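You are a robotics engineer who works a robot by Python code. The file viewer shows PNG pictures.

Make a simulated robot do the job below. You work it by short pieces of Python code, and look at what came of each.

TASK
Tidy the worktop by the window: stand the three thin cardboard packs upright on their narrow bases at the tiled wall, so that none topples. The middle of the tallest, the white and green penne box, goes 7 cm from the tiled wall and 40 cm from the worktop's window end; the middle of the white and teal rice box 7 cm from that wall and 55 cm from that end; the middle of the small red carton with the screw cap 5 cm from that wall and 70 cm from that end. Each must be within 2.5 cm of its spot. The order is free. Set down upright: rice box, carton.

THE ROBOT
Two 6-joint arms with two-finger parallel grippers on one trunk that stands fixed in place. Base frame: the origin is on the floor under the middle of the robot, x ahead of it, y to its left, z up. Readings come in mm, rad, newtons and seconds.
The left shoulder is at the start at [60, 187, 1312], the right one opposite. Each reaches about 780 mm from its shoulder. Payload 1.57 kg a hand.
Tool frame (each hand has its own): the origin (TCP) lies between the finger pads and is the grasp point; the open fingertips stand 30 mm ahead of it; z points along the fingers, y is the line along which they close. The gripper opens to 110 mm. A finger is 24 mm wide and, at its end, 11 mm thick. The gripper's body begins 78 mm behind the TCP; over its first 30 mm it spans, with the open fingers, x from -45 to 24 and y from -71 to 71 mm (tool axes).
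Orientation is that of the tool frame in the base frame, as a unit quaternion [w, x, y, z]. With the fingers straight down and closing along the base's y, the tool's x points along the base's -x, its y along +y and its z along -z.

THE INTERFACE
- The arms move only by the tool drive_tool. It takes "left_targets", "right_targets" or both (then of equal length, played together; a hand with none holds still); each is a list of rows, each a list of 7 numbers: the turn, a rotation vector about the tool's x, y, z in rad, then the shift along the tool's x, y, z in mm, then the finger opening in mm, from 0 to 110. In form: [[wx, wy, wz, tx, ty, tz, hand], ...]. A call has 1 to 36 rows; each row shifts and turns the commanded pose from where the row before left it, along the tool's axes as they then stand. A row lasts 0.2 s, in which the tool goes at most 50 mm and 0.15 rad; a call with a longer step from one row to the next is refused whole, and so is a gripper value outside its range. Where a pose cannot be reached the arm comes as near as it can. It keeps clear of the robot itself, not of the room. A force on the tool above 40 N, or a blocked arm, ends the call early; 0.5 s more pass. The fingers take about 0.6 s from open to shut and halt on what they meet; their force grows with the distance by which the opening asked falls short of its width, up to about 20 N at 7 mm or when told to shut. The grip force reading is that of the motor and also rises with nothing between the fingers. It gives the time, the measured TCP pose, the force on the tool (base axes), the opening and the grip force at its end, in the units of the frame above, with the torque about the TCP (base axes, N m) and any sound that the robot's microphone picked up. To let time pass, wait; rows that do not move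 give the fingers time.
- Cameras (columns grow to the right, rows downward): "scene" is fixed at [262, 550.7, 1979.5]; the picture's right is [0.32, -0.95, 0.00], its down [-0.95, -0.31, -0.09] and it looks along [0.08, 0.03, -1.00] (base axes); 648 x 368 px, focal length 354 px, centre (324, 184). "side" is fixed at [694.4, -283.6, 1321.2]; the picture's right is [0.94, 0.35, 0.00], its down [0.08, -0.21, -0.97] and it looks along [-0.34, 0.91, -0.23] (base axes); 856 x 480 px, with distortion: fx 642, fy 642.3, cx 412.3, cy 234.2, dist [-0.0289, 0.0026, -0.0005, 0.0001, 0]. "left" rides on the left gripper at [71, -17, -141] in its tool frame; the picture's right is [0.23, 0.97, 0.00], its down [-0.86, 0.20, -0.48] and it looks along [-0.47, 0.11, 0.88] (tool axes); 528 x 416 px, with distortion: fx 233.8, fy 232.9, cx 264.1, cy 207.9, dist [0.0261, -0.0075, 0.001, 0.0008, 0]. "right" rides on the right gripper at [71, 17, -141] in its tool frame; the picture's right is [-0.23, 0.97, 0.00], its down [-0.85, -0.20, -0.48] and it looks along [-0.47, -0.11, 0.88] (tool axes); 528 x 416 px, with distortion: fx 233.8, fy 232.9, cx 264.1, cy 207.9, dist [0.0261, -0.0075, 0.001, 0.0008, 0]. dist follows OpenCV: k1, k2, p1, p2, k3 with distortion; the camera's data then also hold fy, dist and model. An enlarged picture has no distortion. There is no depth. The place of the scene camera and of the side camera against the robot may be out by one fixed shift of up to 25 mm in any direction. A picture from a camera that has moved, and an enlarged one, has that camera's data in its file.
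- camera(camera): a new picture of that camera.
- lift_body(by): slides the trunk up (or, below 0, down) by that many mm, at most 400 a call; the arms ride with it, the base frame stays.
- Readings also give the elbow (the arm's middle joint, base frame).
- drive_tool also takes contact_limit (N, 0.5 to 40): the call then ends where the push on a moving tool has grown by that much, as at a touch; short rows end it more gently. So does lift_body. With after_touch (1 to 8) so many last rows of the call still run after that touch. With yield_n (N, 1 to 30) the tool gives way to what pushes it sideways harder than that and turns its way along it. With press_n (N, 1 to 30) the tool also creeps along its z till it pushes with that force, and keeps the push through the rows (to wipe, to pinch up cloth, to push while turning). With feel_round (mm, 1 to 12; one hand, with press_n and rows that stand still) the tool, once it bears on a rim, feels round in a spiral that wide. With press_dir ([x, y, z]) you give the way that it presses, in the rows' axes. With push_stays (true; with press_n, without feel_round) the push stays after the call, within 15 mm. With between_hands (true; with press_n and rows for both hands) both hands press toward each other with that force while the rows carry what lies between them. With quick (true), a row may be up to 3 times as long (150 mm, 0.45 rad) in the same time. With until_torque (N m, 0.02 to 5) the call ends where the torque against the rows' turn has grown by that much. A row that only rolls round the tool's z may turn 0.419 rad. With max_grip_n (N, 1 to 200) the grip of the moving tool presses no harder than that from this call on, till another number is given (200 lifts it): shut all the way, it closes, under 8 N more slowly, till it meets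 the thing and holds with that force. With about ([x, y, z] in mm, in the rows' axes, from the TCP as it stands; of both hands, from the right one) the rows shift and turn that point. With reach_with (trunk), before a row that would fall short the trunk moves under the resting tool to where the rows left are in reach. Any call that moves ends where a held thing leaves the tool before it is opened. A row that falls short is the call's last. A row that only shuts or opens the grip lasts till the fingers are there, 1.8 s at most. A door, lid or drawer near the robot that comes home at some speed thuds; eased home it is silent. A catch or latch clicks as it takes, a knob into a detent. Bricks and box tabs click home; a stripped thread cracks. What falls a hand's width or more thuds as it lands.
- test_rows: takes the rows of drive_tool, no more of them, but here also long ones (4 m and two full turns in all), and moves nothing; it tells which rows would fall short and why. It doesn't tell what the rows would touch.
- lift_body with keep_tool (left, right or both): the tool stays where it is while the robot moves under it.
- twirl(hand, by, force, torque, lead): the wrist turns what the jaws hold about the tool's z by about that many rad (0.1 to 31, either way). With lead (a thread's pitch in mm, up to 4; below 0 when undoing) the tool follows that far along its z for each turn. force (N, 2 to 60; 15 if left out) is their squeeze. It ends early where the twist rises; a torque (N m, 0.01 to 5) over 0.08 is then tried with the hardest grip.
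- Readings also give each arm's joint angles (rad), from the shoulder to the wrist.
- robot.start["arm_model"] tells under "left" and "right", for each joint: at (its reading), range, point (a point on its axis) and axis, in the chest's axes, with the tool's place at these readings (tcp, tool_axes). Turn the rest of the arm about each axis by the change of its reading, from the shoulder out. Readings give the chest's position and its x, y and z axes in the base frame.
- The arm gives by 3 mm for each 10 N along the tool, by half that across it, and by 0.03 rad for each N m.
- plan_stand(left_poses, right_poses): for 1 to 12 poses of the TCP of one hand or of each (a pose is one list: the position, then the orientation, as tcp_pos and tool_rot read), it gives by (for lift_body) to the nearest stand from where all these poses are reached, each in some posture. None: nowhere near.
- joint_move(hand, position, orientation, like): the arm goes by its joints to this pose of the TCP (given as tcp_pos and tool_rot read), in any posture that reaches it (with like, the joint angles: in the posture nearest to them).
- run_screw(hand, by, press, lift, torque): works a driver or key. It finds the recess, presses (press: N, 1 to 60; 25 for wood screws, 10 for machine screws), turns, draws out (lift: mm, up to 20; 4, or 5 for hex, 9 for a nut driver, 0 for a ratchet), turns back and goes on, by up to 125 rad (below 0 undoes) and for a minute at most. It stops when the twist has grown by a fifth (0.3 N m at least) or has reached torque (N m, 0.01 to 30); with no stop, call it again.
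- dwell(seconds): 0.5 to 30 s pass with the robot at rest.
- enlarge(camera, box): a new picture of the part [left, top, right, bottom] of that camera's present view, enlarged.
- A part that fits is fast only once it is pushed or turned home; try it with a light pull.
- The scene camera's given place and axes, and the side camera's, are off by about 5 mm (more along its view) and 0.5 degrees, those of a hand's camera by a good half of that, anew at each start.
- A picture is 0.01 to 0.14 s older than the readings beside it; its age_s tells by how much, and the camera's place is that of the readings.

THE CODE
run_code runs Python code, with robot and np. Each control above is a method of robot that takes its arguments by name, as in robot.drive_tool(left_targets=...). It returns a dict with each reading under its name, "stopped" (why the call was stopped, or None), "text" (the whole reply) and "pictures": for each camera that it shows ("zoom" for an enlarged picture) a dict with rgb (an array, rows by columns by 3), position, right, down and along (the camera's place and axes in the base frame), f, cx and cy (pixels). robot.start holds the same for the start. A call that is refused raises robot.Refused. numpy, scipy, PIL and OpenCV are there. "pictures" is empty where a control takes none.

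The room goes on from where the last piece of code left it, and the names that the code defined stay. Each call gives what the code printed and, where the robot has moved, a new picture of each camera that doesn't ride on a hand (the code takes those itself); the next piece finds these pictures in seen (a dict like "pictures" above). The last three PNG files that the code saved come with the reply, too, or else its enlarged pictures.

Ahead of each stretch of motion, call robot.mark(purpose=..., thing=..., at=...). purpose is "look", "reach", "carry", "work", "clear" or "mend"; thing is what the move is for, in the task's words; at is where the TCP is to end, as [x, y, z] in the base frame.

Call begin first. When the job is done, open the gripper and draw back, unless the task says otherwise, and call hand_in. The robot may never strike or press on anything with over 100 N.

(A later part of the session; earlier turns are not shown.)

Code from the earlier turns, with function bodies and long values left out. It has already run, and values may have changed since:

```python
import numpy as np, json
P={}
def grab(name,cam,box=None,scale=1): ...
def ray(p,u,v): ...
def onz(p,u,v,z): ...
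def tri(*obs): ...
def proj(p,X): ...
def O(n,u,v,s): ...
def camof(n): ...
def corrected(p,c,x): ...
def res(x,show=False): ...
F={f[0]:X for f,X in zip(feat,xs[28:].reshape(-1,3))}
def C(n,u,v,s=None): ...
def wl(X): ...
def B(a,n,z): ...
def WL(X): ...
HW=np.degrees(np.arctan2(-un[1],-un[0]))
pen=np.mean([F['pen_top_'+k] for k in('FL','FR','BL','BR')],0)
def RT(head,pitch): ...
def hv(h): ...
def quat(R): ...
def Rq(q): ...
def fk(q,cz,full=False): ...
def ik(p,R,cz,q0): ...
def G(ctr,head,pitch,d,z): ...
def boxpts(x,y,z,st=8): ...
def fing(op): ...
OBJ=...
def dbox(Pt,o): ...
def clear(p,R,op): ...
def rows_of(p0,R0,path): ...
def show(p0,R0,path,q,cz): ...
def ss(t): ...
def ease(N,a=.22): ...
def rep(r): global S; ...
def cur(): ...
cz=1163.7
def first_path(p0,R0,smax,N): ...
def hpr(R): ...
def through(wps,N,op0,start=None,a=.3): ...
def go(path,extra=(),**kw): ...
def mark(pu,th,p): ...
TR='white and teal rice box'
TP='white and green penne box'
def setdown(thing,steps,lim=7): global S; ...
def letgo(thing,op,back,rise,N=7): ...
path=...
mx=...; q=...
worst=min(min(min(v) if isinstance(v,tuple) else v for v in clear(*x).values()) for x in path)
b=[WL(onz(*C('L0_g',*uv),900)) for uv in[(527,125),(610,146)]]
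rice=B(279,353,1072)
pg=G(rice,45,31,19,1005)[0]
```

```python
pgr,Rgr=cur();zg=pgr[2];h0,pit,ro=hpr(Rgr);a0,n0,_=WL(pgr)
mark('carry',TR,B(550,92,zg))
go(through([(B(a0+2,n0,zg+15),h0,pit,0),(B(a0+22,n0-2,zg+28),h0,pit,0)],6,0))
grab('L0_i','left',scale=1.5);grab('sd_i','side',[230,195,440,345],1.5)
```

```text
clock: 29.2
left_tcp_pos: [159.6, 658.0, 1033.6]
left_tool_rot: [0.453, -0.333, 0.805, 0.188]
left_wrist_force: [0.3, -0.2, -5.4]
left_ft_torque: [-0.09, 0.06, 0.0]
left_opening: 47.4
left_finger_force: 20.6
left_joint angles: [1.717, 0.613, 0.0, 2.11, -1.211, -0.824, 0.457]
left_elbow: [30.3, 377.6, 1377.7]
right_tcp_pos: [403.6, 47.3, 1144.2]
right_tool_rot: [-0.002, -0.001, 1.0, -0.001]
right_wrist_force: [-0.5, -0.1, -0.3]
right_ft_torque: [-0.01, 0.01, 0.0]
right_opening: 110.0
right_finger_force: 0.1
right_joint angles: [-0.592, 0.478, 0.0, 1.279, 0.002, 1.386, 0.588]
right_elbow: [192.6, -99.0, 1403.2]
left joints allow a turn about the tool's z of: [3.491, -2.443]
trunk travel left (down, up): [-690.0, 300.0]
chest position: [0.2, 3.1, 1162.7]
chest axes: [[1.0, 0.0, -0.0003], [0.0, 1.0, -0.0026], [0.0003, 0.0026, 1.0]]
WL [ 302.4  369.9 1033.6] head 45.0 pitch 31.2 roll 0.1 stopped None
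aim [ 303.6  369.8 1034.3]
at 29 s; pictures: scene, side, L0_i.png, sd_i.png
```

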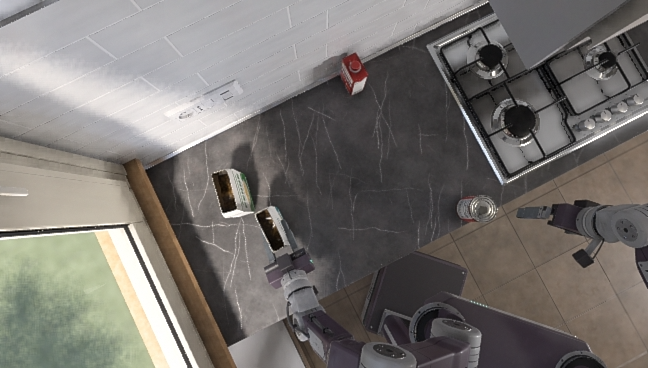

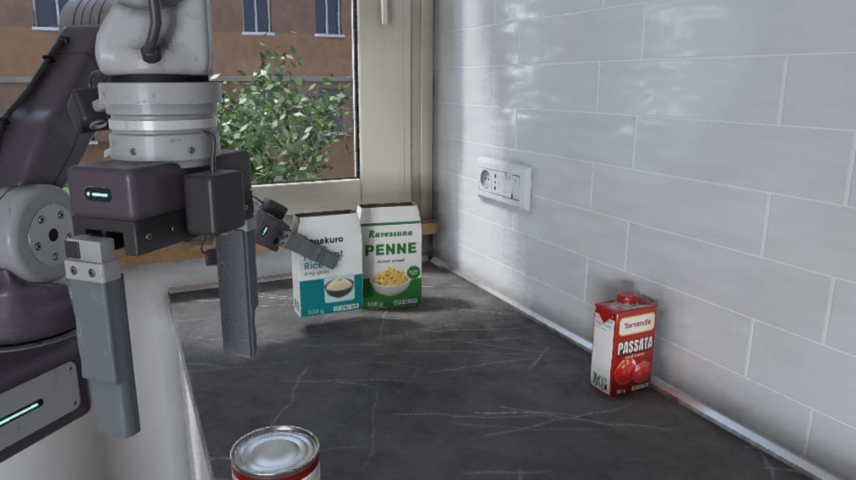

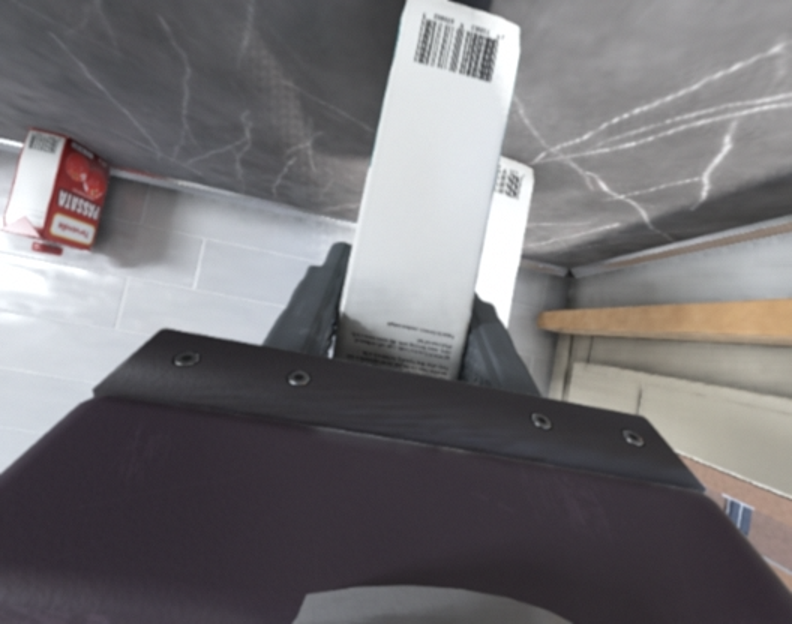

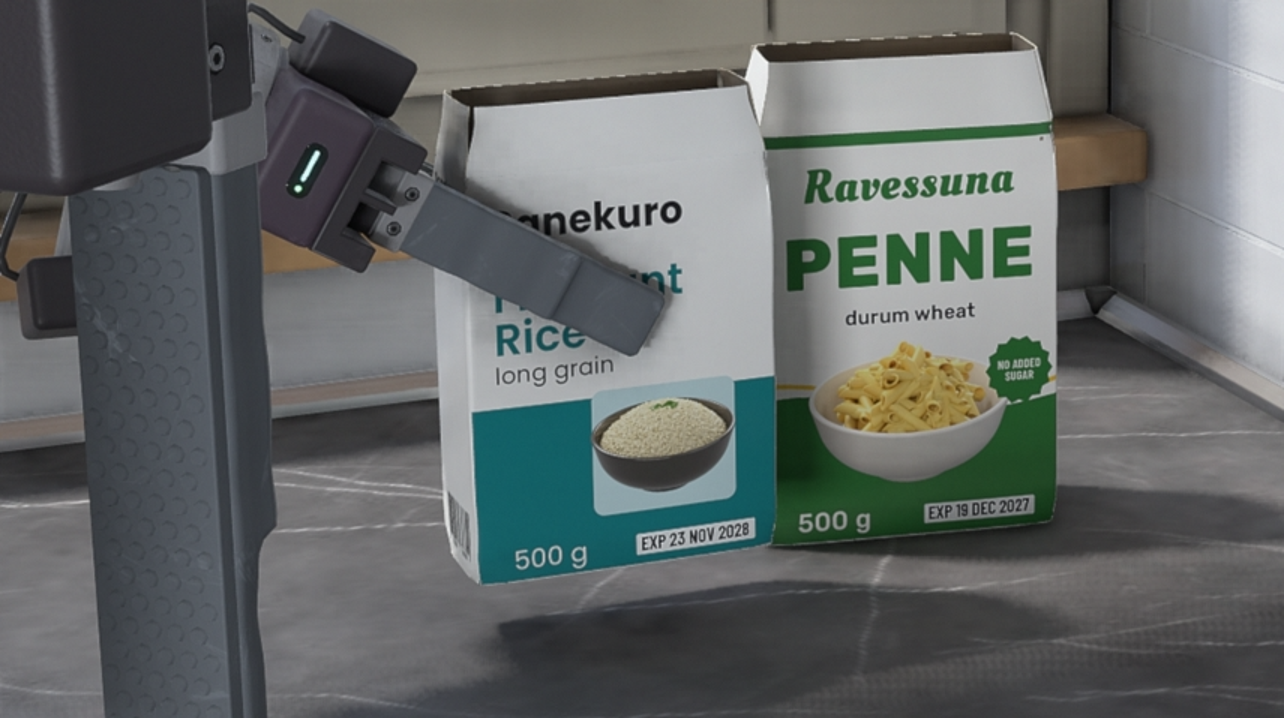

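```python
hd=h0+HW-45.0;put=B(550,73+19,zg)
OBJ.pop('rice')
path=through([(B(420,275,zg+30),hd,pit,0),(B(537,135,zg+21),hd,pit,0),(put+[0,0,6],hd,pit,0)],20,0)
show(*cur(),path,S['left_joint angles'],cz)
mark('carry',TR,put);go(path)
grab('L0_j','left',scale=1.5);grab('sd_j','side',[440,220,680,390],1.5);grab('sc_j','scene',[245,55,385,140],2)
```

```text
[ 304.  369. 1034.] 0.000 2 op0 [ 1.71  0.62  2.1  -1.2  -0.82  0.45] e0 {'pen': (66, 137), 'top': 108, 'wall': 337, 'win': 190}
[ 310.  365. 1034.] 0.001 7 op0 [ 1.69  0.62  2.11 -1.17 -0.81  0.44] e0 {'pen': (65, 135), 'top': 108, 'wall': 333, 'win': 196}
[ 319.  358. 1034.] 0.001 11 op0 [ 1.65  0.61  2.13 -1.13 -0.8   0.42] e0 {'pen': (66, 131), 'top': 109, 'wall': 326, 'win': 206}
[ 332.  349. 1035.] 0.002 16 op0 [ 1.6   0.6   2.14 -1.07 -0.79  0.4 ] e0 {'top': 109, 'wall': 317, 'win': 219}
[ 349.  337. 1036.] 0.002 21 op0 [ 1.54  0.6   2.16 -0.98 -0.78  0.37] e0 {'top': 110, 'wall': 305, 'win': 235}
[ 368.  321. 1036.] 0.002 25 op0 [ 1.46  0.6   2.16 -0.89 -0.75  0.34] e0 {'top': 110, 'wall': 289, 'win': 255}
[ 389.  304. 1036.] 0.002 27 op0 [ 1.37  0.6   2.16 -0.78 -0.73  0.32] e0 {'top': 110, 'wall': 272, 'win': 276}
[ 409.  285. 1036.] 0.001 27 op0 [ 1.29  0.61  2.13 -0.69 -0.7   0.29] e0 {'top': 111, 'wall': 253, 'win': 296}
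[ 429.  266. 1036.] 0.000 27 op0 [ 1.21  0.62  2.09 -0.6  -0.66  0.28] e0 {'top': 111, 'wall': 234, 'win': 316}
[ 448.  246. 1036.] 0.000 28 op0 [ 1.13  0.65  2.04 -0.52 -0.61  0.26] e0 {'top': 110, 'wall': 214, 'win': 335}
[ 467.  226. 1035.] 0.000 28 op0 [ 1.06  0.68  1.97 -0.44 -0.57  0.24] e0 {'top': 109, 'wall': 194, 'win': 354}
[ 485.  204. 1034.] 0.000 28 op0 [ 1.    0.72  1.89 -0.37 -0.51  0.22] e0 {'top': 108, 'wall': 172, 'win': 372}
[ 502.  183. 1032.] 0.000 28 op0 [ 0.94  0.76  1.79 -0.3  -0.46  0.19] e0 {'top': 107, 'wall': 151, 'win': 389}
[ 518.  161. 1030.] 0.000 27 op0 [ 0.9   0.81  1.69 -0.23 -0.4   0.16] e0 {'top': 105, 'wall': 129, 'win': 405}
[ 532.  142. 1028.] 0.000 24 op0 [ 0.86  0.86  1.58 -0.18 -0.34  0.13] e0 {'top': 103, 'wall': 110, 'win': 419}
[ 542.  126. 1025.] 0.000 19 op0 [ 0.84  0.91  1.49 -0.13 -0.29  0.1 ] e0 {'top': 100, 'wall': 94, 'win': 429}
[ 546.  111. 1020.] 0.000 16 op0 [ 0.83  0.97  1.39 -0.11 -0.25  0.09] e0 {'top': 95, 'wall': 80, 'win': 433}
[ 548.  101. 1016.] 0.000 12 op0 [ 0.82  1.01  1.31 -0.11 -0.21  0.09] e0 {'top': 90, 'wall': 69, 'win': 435}
[ 550.   94. 1013.] 0.000 7 op0 [ 0.82  1.04  1.26 -0.11 -0.19  0.09] e0 {'top': 87, 'wall': 62, 'win': 437}
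[ 550.   92. 1012.] 0.000 2 op0 [ 0.82  1.05  1.25 -0.11 -0.18  0.09] e0 {'top': 87, 'wall': 60, 'win': 437}
clock: 34.2
left_tcp_pos: [532.9, 681.3, 1016.2]
left_tool_rot: [0.456, -0.336, 0.802, 0.189]
left_wrist_force: [0.5, 1.1, -5.3]
left_ft_torque: [-0.08, 0.08, 0.02]
left_opening: 47.4
left_finger_force: 20.2
left_joint angles: [0.817, 1.019, 0.0, 1.278, -0.126, -0.192, 0.112]
left_elbow: [238.4, 379.3, 1285.0]
right_tcp_pos: [404.7, 46.6, 1143.3]
right_tool_rot: [-0.002, -0.001, 1.0, -0.001]
right_wrist_force: [1.1, 0.2, 0.7]
right_ft_torque: [-0.03, -0.04, 0.01]
right_opening: 110.0
right_finger_force: 0.2
right_joint angles: [-0.593, 0.475, 0.0, 1.283, 0.002, 1.384, 0.59]
right_elbow: [196.3, -97.4, 1402.2]
left joints allow a turn about the tool's z of: [3.142, -2.967]
trunk travel left (down, up): [-690.0, 300.0]
chest position: [1.8, 3.5, 1163.8]
chest axes: [[1.0, 0.0, -0.0019], [0.0, 1.0, -0.0026], [0.0019, 0.0026, 1.0]]
WL [ 551.9   91.2 1016.2] head 45.2 pitch 30.8 roll -0.2 stopped None
aim [ 550.    92.  1012.3]
at 34 s; pictures: scene, side, L0_j.png, sd_j.png, sc_j.png
```

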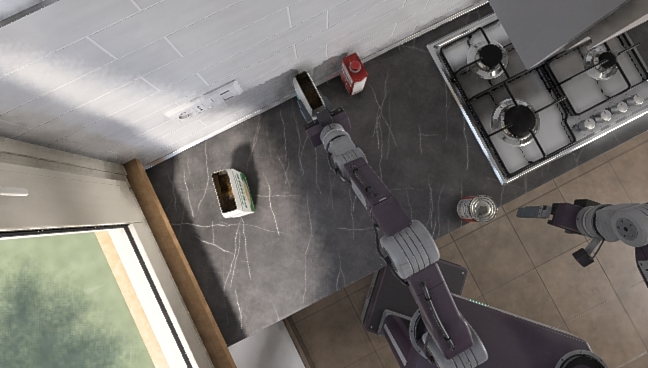

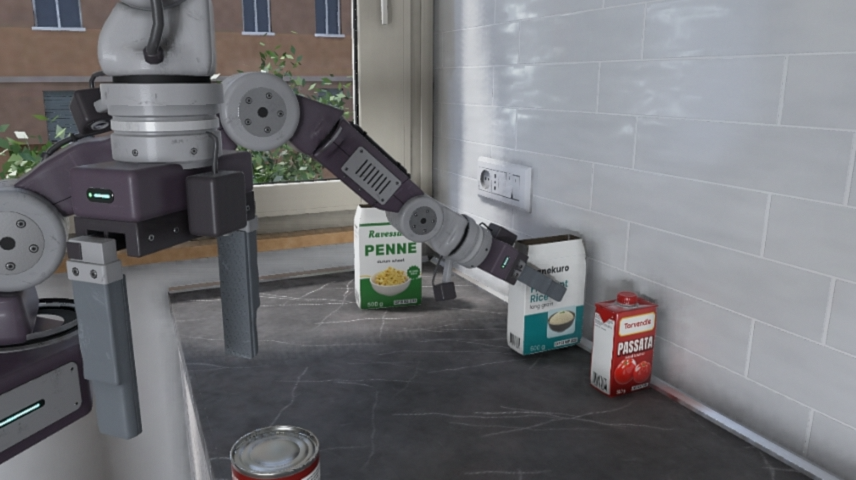

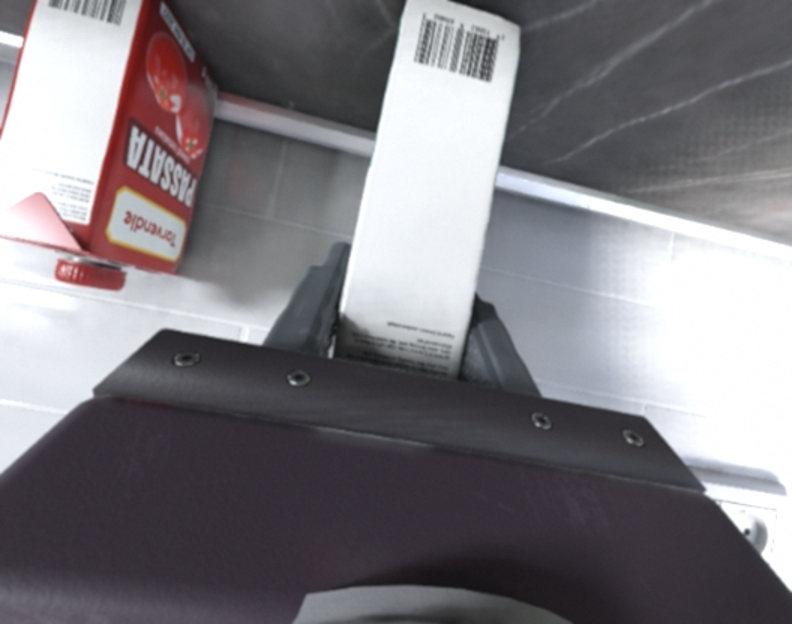

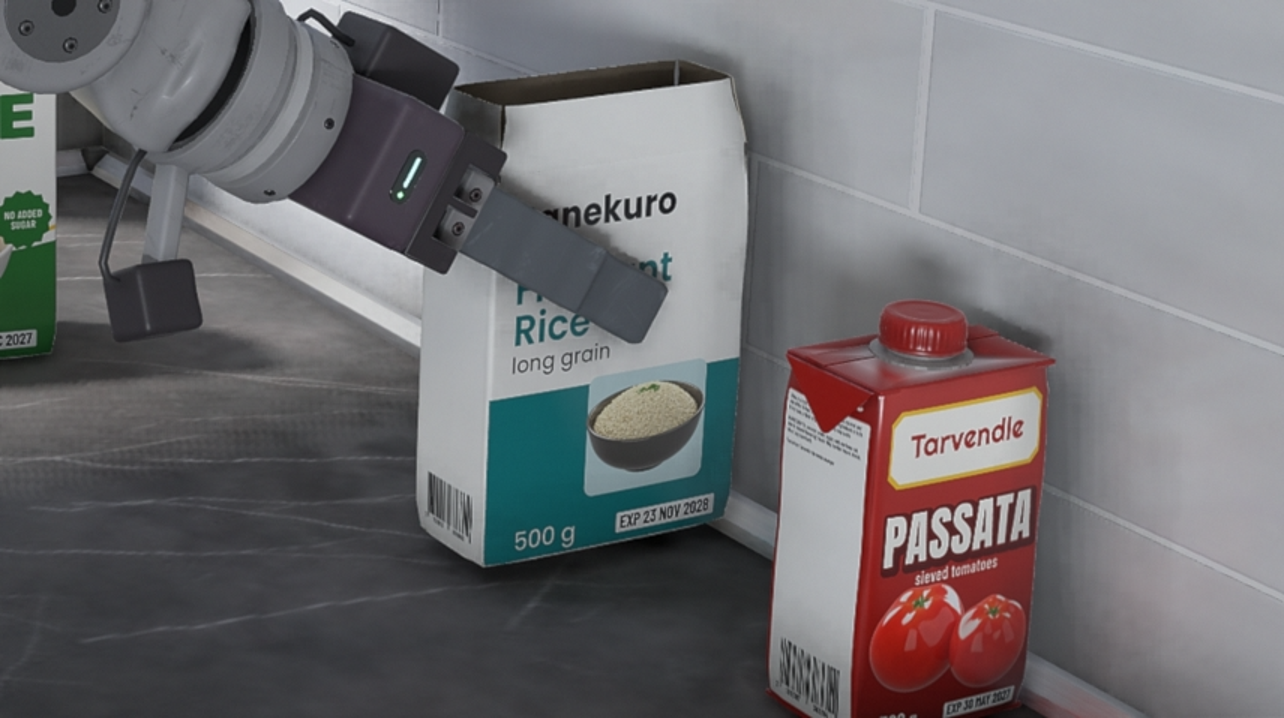

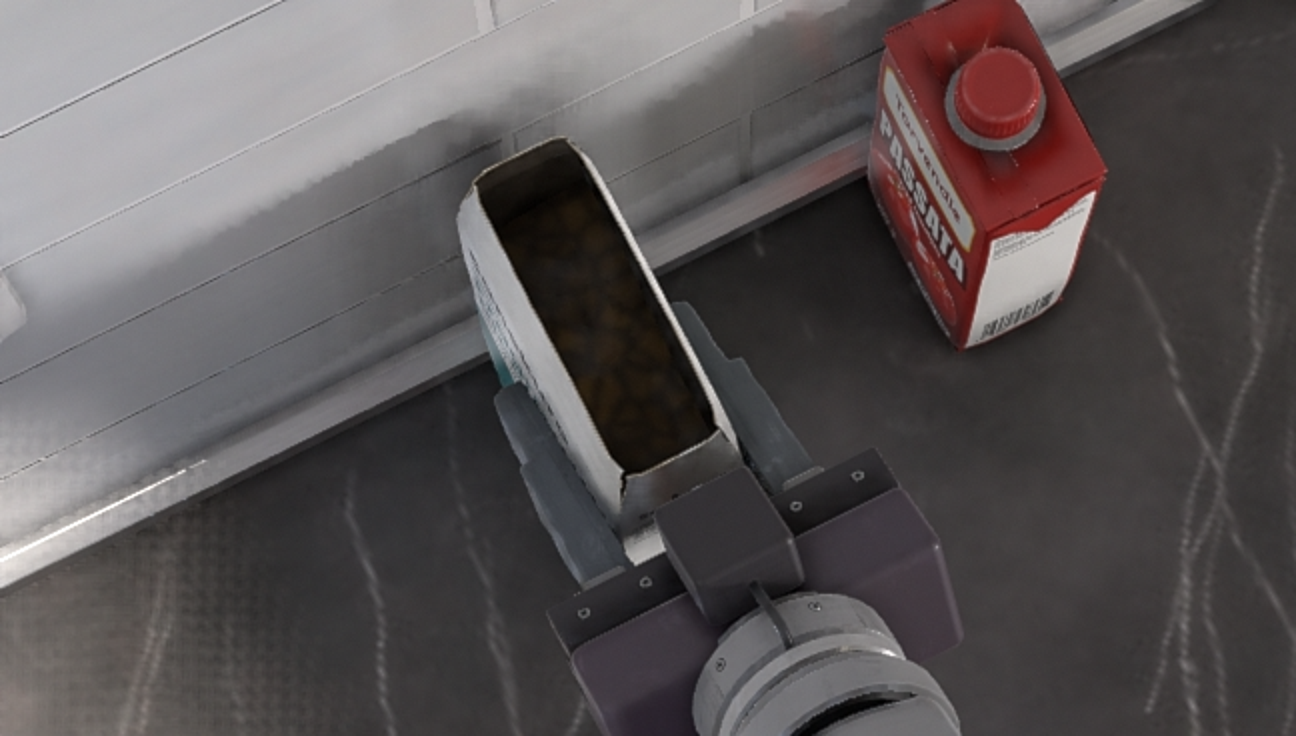

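```python
r=setdown(TR,[3,3.5,2.5,1.5,1,.8])
if r['left_wrist_force'][2]>-2.0:
    letgo(TR,86,92,25)
    grab('sd_k','side',[440,220,680,390],1.5);grab('sc_k','scene',[245,55,385,140],2)
```

```text
down [ 551.    91.3 1006.4] [1.7, 0.0, -3.5] [-0.02, 0.09, -0.02] stopped in row 6 (left hand): the force on the tool changed by as much as was asked; the commanded pose now lies on the row's line, as far along as the tool got
at 36 s; pictures: scene, side
```

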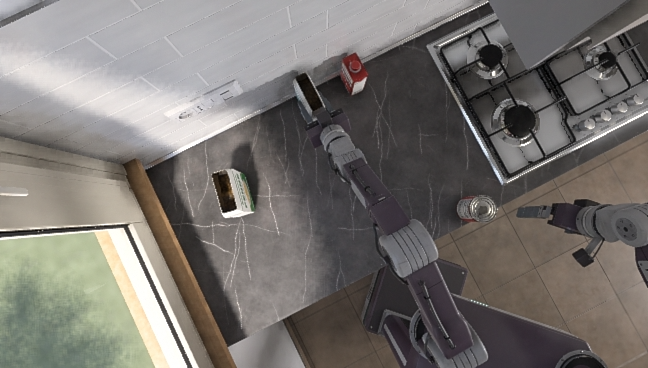

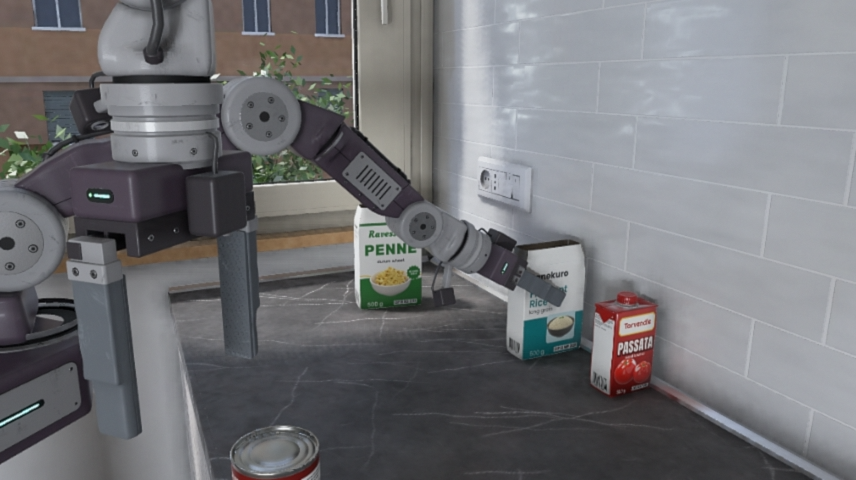

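```python
letgo(TR,86,92,25)
grab('sd_k','side',[440,220,680,390],1.5);grab('sc_k','scene',[245,55,385,140],2)
```

```text
clock: 38.7
left_tcp_pos: [469.0, 617.0, 1031.1]
left_tool_rot: [0.456, -0.335, 0.802, 0.189]
left_wrist_force: [-0.3, -0.3, -0.3]
left_ft_torque: [0.04, 0.0, -0.04]
left_opening: 86.6
left_finger_force: 0.0
left_joint angles: [0.822, 0.742, 0.0, 1.831, -0.059, -0.468, 0.04]
left_elbow: [207.1, 349.6, 1348.3]
right_tcp_pos: [404.6, 46.1, 1143.3]
right_tool_rot: [-0.002, -0.001, 1.0, 0.0]
right_wrist_force: [0.2, 0.4, -0.7]
right_ft_torque: [0.0, 0.01, -0.01]
right_opening: 110.0
right_finger_force: 0.0
right_joint angles: [-0.593, 0.48, 0.0, 1.276, 0.002, 1.386, 0.59]
right_elbow: [195.8, -98.1, 1399.6]
left joints allow a turn about the tool's z of: [2.967, -2.967]
trunk travel left (down, up): [-691.0, 299.0]
chest position: [1.9, 2.2, 1162.6]
chest axes: [[1.0, 0.0, -0.0012], [0.0, 1.0, -0.0016], [0.0012, 0.0016, 1.0]]
WL [ 551.5  181.8 1031.1] head 45.2 pitch 30.8 roll -0.1 stopped None
aim [ 550.8  183.3 1031.4]
at 39 s; pictures: scene, side, sd_k.png, sc_k.png
```

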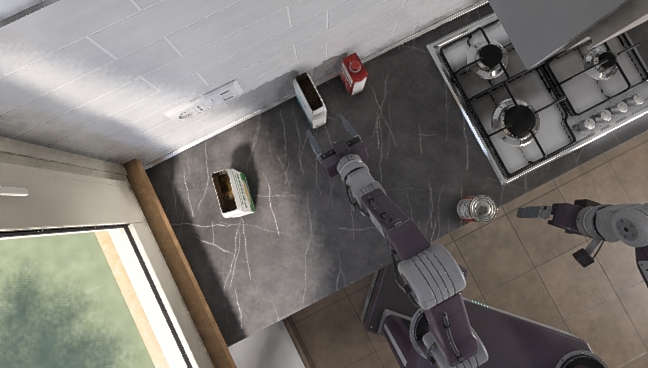

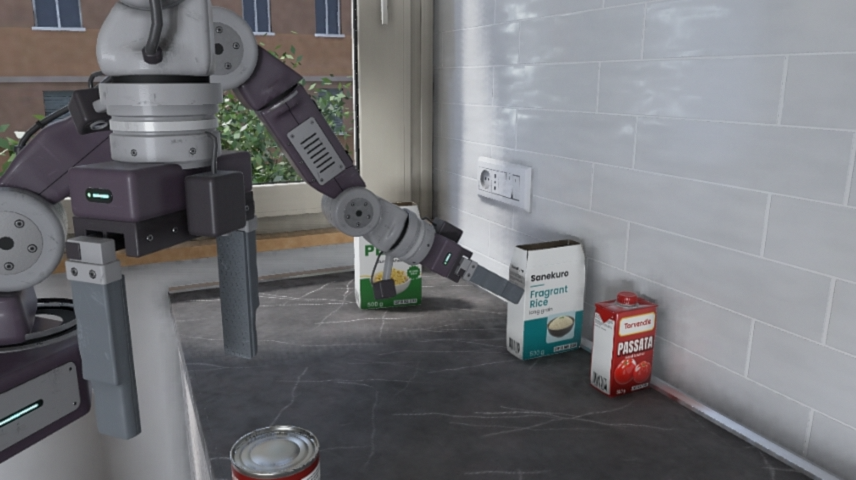

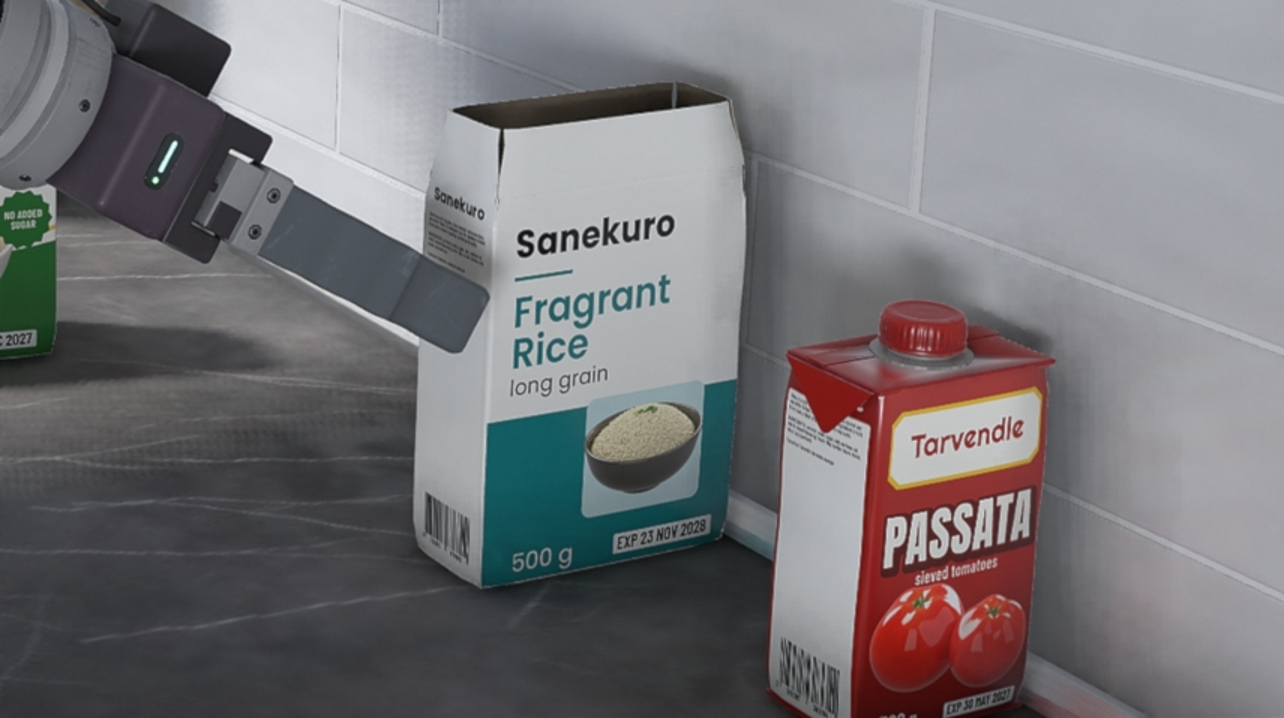

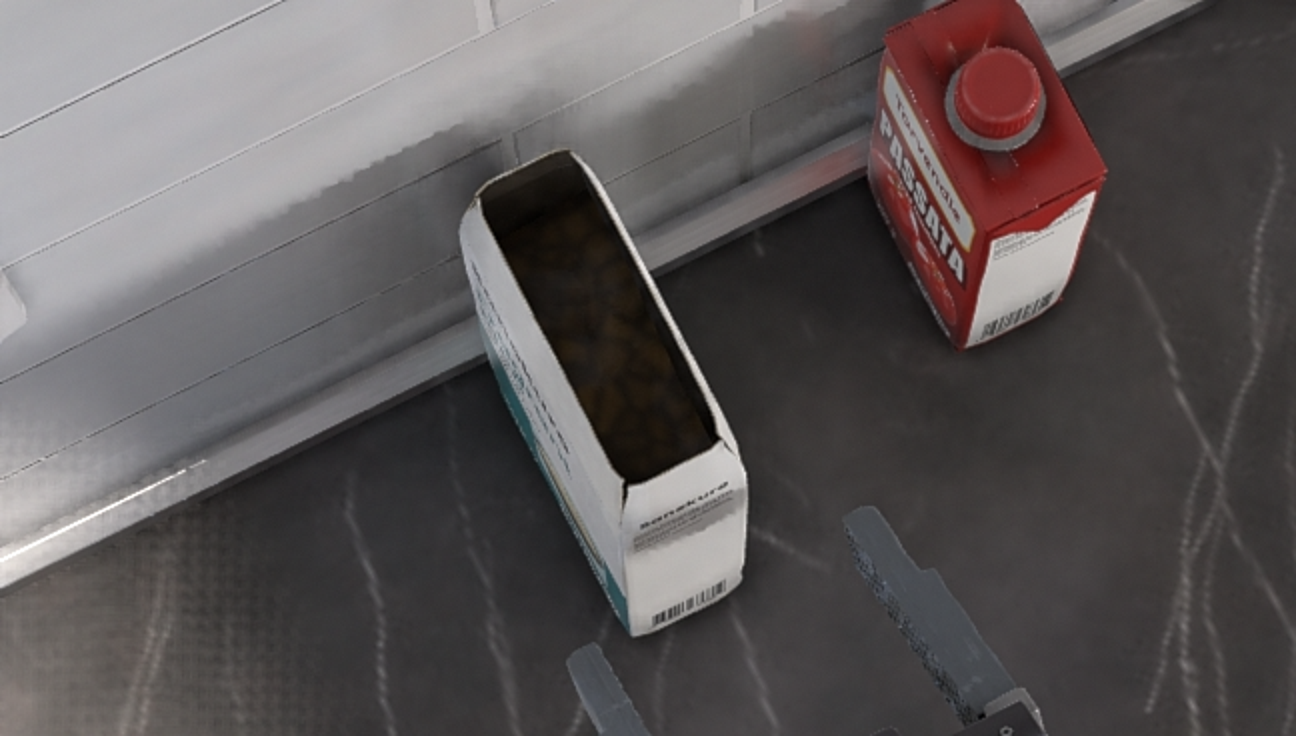

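```python
Xs=[tri(C('sc_k',*a),C('sd_k',*b)) for a,b in[((721,440),(502,129)),((569,151),(728,99)),((625,484),(453,110)),((478,194),(675,82))]]
X=np.mean([x[0] for x in Xs],0);print('rice',WL(X).round(1),[x[1] for x in Xs]);OBJ['rice']=[X[:2],HW,56,24,172]
pp=G(pen,35,39,112,1052)[0];print(WL(pp))
path=through([(B(440,262,1046),45,37,92),(B(345,320,1056),42,41,96),(B(270,337,1057),39,41,96),(pp,37,40,96)],16,86)
q=show(*cur(),path,S['left_joint angles'],cz)
p2=through([(G(pen,35,33,64,1030)[0],35.5,35,94),(G(pen,35,31,22,1013)[0],35,31,80)],8,96,start=path[-1][:2])
show(*path[-1][:2],p2,q,cz)
print(robot.test_rows(left_targets=rows_of(*cur(),path+p2))['text'])
```

```text
rice [ 549.1   73.5 1071.5] [[0.7, 0.7], [0.2, 0.2], [0.5, 0.5], [0.1, 0.1]]
[ 221.73914999  324.25070017 1052.        ]
[ 549.  184. 1032.] 0.003 4 op86 [ 0.83  0.75  1.82 -0.07 -0.46  0.05] e0 {'rice': (29, 105), 'top': 106, 'wall': 152, 'win': 435}
[ 540.  190. 1033.] 0.009 11 op87 [ 0.85  0.73  1.85 -0.12 -0.46  0.08] e0 {'rice': (31, 111), 'top': 107, 'wall': 158, 'win': 427}
[ 527.  201. 1035.] 0.015 18 op87 [ 0.89  0.7   1.88 -0.19 -0.46  0.12] e0 {'rice': (40, 121), 'top': 108, 'wall': 169, 'win': 413}
[ 507.  215. 1037.] 0.020 25 op89 [ 0.94  0.66  1.93 -0.3  -0.45  0.19] e0 {'rice': (54, 134), 'top': 111, 'wall': 184, 'win': 394}
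[ 481.  234. 1041.] 0.025 32 op90 [ 1.02  0.62  1.98 -0.46 -0.44  0.29] e0 {'top': 114, 'wall': 202, 'win': 368}
[ 454.  253. 1044.] 0.025 34 op91 [ 1.11  0.58  2.01 -0.65 -0.44  0.4 ] e0 {'top': 117, 'wall': 221, 'win': 340}
[ 426.  271. 1048.] 0.025 34 op93 [ 1.21  0.55  2.03 -0.86 -0.44  0.54] e0 {'top': 120, 'wall': 240, 'win': 312}
[ 398.  290. 1051.] 0.031 34 op94 [ 1.31  0.53  2.02 -1.12 -0.46  0.71] e0 {'top': 123, 'wall': 258, 'win': 282}
[ 369.  308. 1055.] 0.030 34 op96 [ 1.41  0.52  1.99 -1.36 -0.49  0.87] e0 {'pen': (47, 85), 'top': 126, 'wall': 274, 'win': 252}
[ 340.  322. 1056.] 0.021 33 op96 [ 1.5   0.54  1.94 -1.54 -0.56  0.96] e0 {'pen': (22, 89), 'top': 127, 'wall': 288, 'win': 220}
[ 307.  333. 1057.] 0.022 35 op96 [ 1.6   0.58  1.85 -1.69 -0.63  1.04] e0 {'pen': (20, 99), 'top': 128, 'wall': 297, 'win': 185}
[ 275.  337. 1057.] 0.023 32 op96 [ 1.67  0.64  1.72 -1.82 -0.7   1.12] e0 {'pen': (28, 100), 'top': 128, 'wall': 300, 'win': 151}
[ 252.  335. 1056.] 0.017 23 op96 [ 1.7   0.71  1.6  -1.9  -0.76  1.18] e0 {'pen': (29, 99), 'top': 127, 'wall': 296, 'win': 127}
[ 235.  330. 1054.] 0.014 18 op96 [ 1.72  0.77  1.49 -1.95 -0.8   1.23] e0 {'pen': (27, 97), 'top': 125, 'wall': 291, 'win': 108}
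[ 225.  326. 1053.] 0.009 11 op96 [ 1.73  0.81  1.42 -1.98 -0.83  1.25] e0 {'pen': (30, 94), 'top': 124, 'wall': 286, 'win': 97}
[ 222.  324. 1052.] 0.003 4 op96 [ 1.73  0.83  1.39 -1.99 -0.84  1.26] e0 {'pen': (27, 93), 'top': 124, 'wall': 285, 'win': 94}
[ 222.  321. 1050.] 0.007 4 op96 [ 1.73  0.84  1.38 -1.98 -0.83  1.26] e0 {'pen': (25, 90), 'top': 122, 'wall': 281, 'win': 94}
[ 224.  312. 1046.] 0.019 11 op96 [ 1.72  0.86  1.36 -1.95 -0.83  1.24] e0 {'pen': (20, 81), 'top': 118, 'wall': 271, 'win': 95}
[ 227.  296. 1039.] 0.030 17 op95 [ 1.7   0.91  1.32 -1.9  -0.83  1.21] e0 {'pen': (19, 65), 'top': 111, 'wall': 255, 'win': 97}
[ 230.  281. 1032.] 0.029 17 op94 [ 1.68  0.96  1.27 -1.86 -0.83  1.19] e0 {'pen': (19, 50), 'top': 104, 'wall': 239, 'win': 99}
[ 233.  265. 1025.] 0.028 17 op92 [ 1.65  1.01  1.22 -1.82 -0.83  1.17] e0 {'pen': (18, 34), 'top': 98, 'wall': 223, 'win': 101}
[ 236.  249. 1018.] 0.027 17 op86 [ 1.63  1.06  1.16 -1.78 -0.83  1.17] e0 {'pen': (15, 18), 'top': 92, 'wall': 207, 'win': 103}
[ 237.  239. 1014.] 0.016 11 op82 [ 1.62  1.1   1.12 -1.77 -0.83  1.16] e0 {'pen': (13, 9), 'top': 88, 'wall': 197, 'win': 105}
[ 238.  236. 1013.] 0.005 4 op80 [ 1.61  1.11  1.1  -1.76 -0.83  1.16] e0 {'pen': (12, 6), 'top': 87, 'wall': 194, 'win': 105}
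every row is in reach
at 39 s; pictures: scene, side
```

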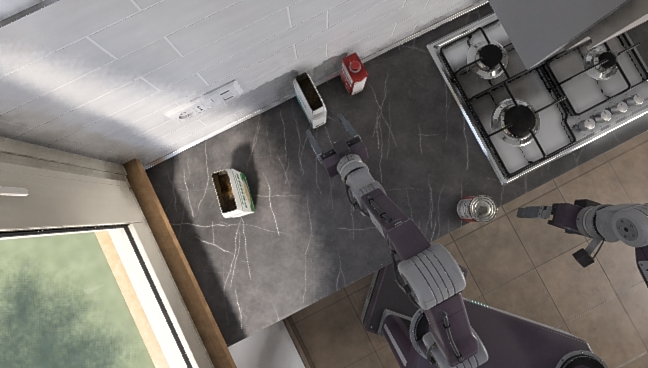

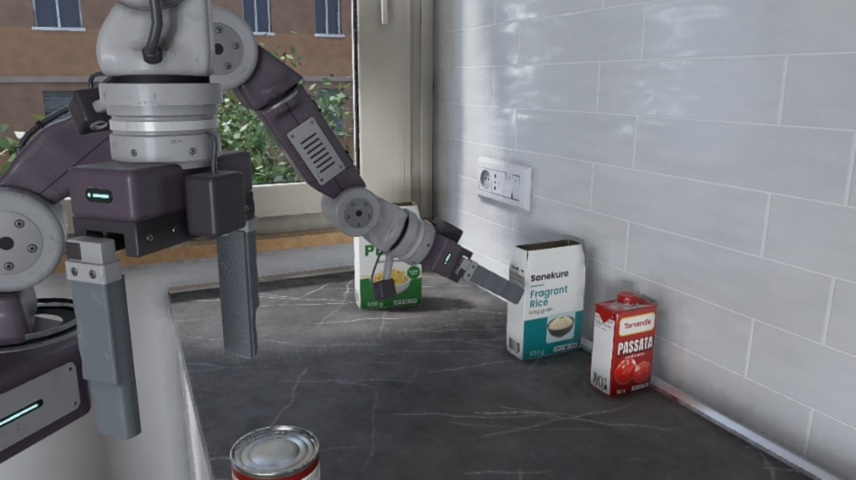

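```python
path=through([(B(442,266,1046),45,37,92),(B(348,326,1056),42,41,96),(B(272,340,1057),39,41,96),(pp,37,40,96)],16,86)
mark('reach',TP,G(pen,35,31,26,1015)[0]);go(path);grab('L0_l','left',scale=2)
for k in F:
    if k.startswith('pen'): print(k,(proj(P['L0_l'],F[k])*2+.5).round())
```

```text
clock: 43.0
left_tcp_pos: [131.9, 743.4, 1050.5]
left_tool_rot: [0.402, -0.289, 0.858, 0.134]
left_wrist_force: [0.2, -1.3, 0.3]
left_ft_torque: [0.01, -0.01, 0.01]
left_opening: 95.4
left_finger_force: 0.0
left_joint angles: [1.744, 0.81, 0.0, 1.424, -1.967, -0.836, 1.237]
left_elbow: [22.2, 414.6, 1334.4]
right_tcp_pos: [403.9, 47.7, 1143.5]
right_tool_rot: [-0.002, -0.001, 1.0, 0.0]
right_wrist_force: [-0.2, -0.5, 0.5]
right_ft_torque: [-0.01, 0.01, 0.0]
right_opening: 110.0
right_finger_force: 0.0
right_joint angles: [-0.592, 0.478, 0.0, 1.278, 0.002, 1.386, 0.59]
right_elbow: [195.8, -98.1, 1399.6]
left joints allow a turn about the tool's z of: [4.189, -1.745]
trunk travel left (down, up): [-691.0, 299.0]
chest position: [0.3, 1.6, 1163.2]
chest axes: [[1.0, 0.0, 0.0], [0.0, 1.0, -0.0021], [0.0, 0.0021, 1.0]]
WL [ 222.7  328.5 1050.5] head 37.1 pitch 39.8 roll -0.1 stopped None
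aim [ 221.7  324.3 1052. ]
pen_top_FL [449. 517.]
pen_top_FR [445. 512.]
pen_top_BL [530. 530.]
pen_top_BR [503. 521.]
pen_bot_FL [520. 143.]
pen_bot_FR [494. 257.]
at 43 s; pictures: scene, side, L0_l.png
```

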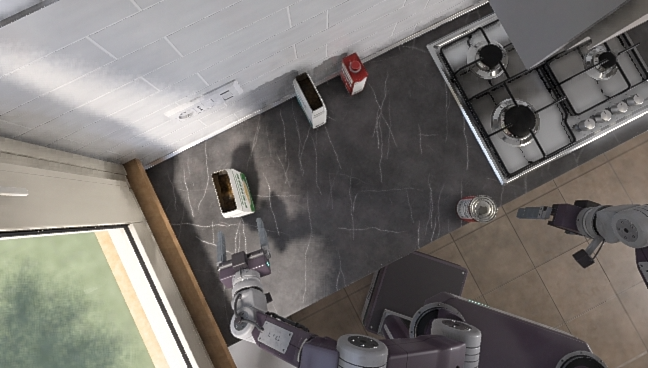

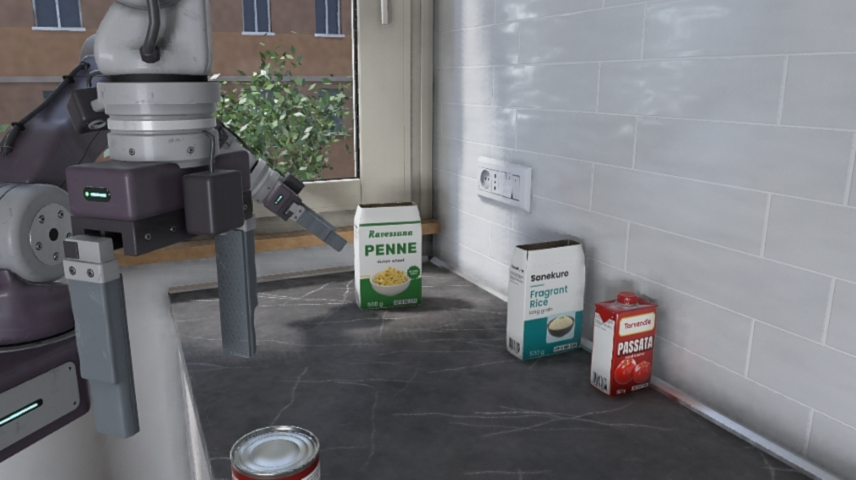

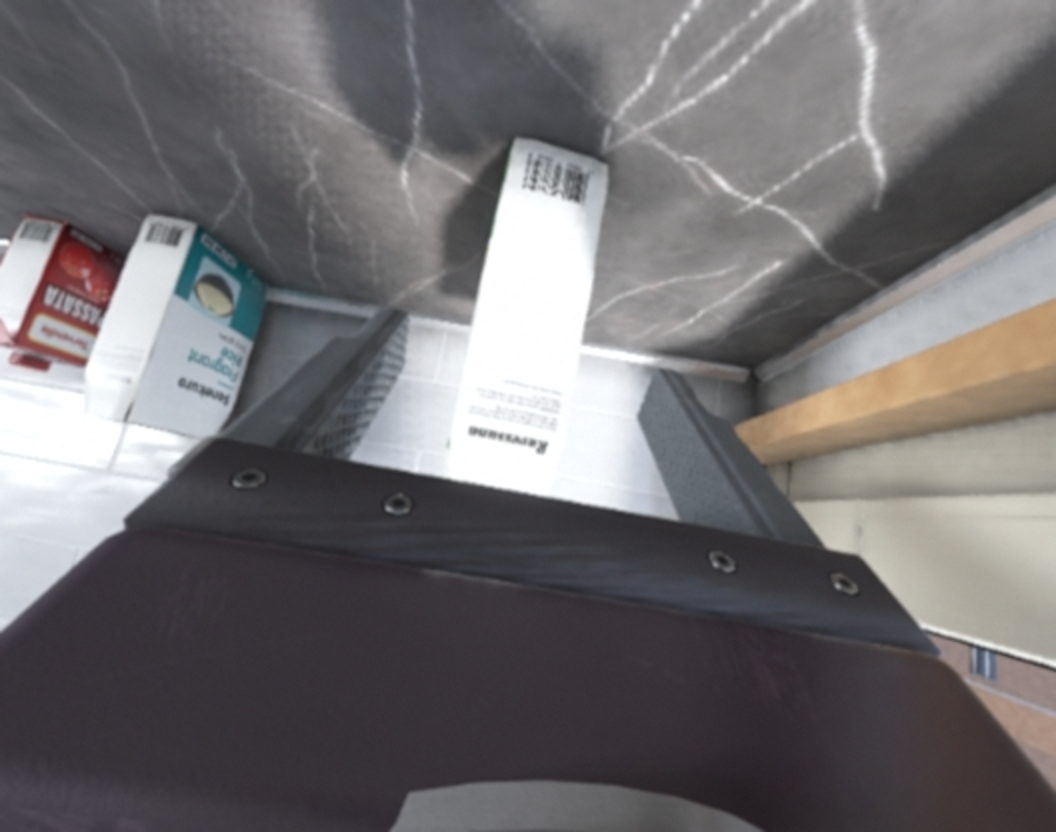

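```python
pg=G(pen,34.8,31,27.5,1014)[0]
mark('reach',TP,pg)
go(through([(G(pen,35,33,68,1031)[0],35.5,35,94),(pg,34.8,31,80)],8,96),extra=[[0,0,0,0,0,0,0]]*2)
grab('L0_m','left',scale=1.5);grab('sd_m','side',[260,185,470,335],1.5);grab('sc_m','scene',[170,150,320,270],2)
```

```text
clock: 46.0
left_tcp_pos: [204.0, 798.1, 1014.2]
left_tool_rot: [0.468, -0.259, 0.832, 0.147]
left_wrist_force: [1.2, 1.8, 0.9]
left_mean force: [-0.11, -0.76, 0.53]
left_ft_torque: [-0.05, 0.1, -0.04]
left_opening: 55.3
left_finger_force: 19.7
left_joint angles: [1.628, 1.089, 0.0, 1.122, -1.77, -0.84, 1.159]
left_elbow: [44.2, 455.7, 1267.0]
right_tcp_pos: [404.3, 47.7, 1143.4]
right_tool_rot: [-0.002, -0.001, 1.0, 0.0]
right_wrist_force: [-0.1, 0.2, -0.6]
right_mean force: [-0.21, 0.0, -0.02]
right_ft_torque: [0.0, -0.02, -0.02]
right_opening: 110.0
right_finger_force: 0.0
right_joint angles: [-0.592, 0.478, 0.0, 1.278, 0.002, 1.386, 0.588]
right_elbow: [193.7, -99.1, 1400.0]
left joints allow a turn about the tool's z of: [4.189, -1.745]
trunk travel left (down, up): [-691.0, 299.0]
chest position: [0.7, 1.7, 1163.2]
chest axes: [[1.0, -0.0001, -0.0004], [0.0001, 1.0, -0.0022], [0.0004, 0.0022, 1.0]]
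WL [ 235.7  238.9 1014.2] head 34.7 pitch 31.2 roll 0.1 stopped None
aim [ 236.9  241.1 1014. ]
at 46 s; pictures: scene, side, L0_m.png, sd_m.png, sc_m.png
```

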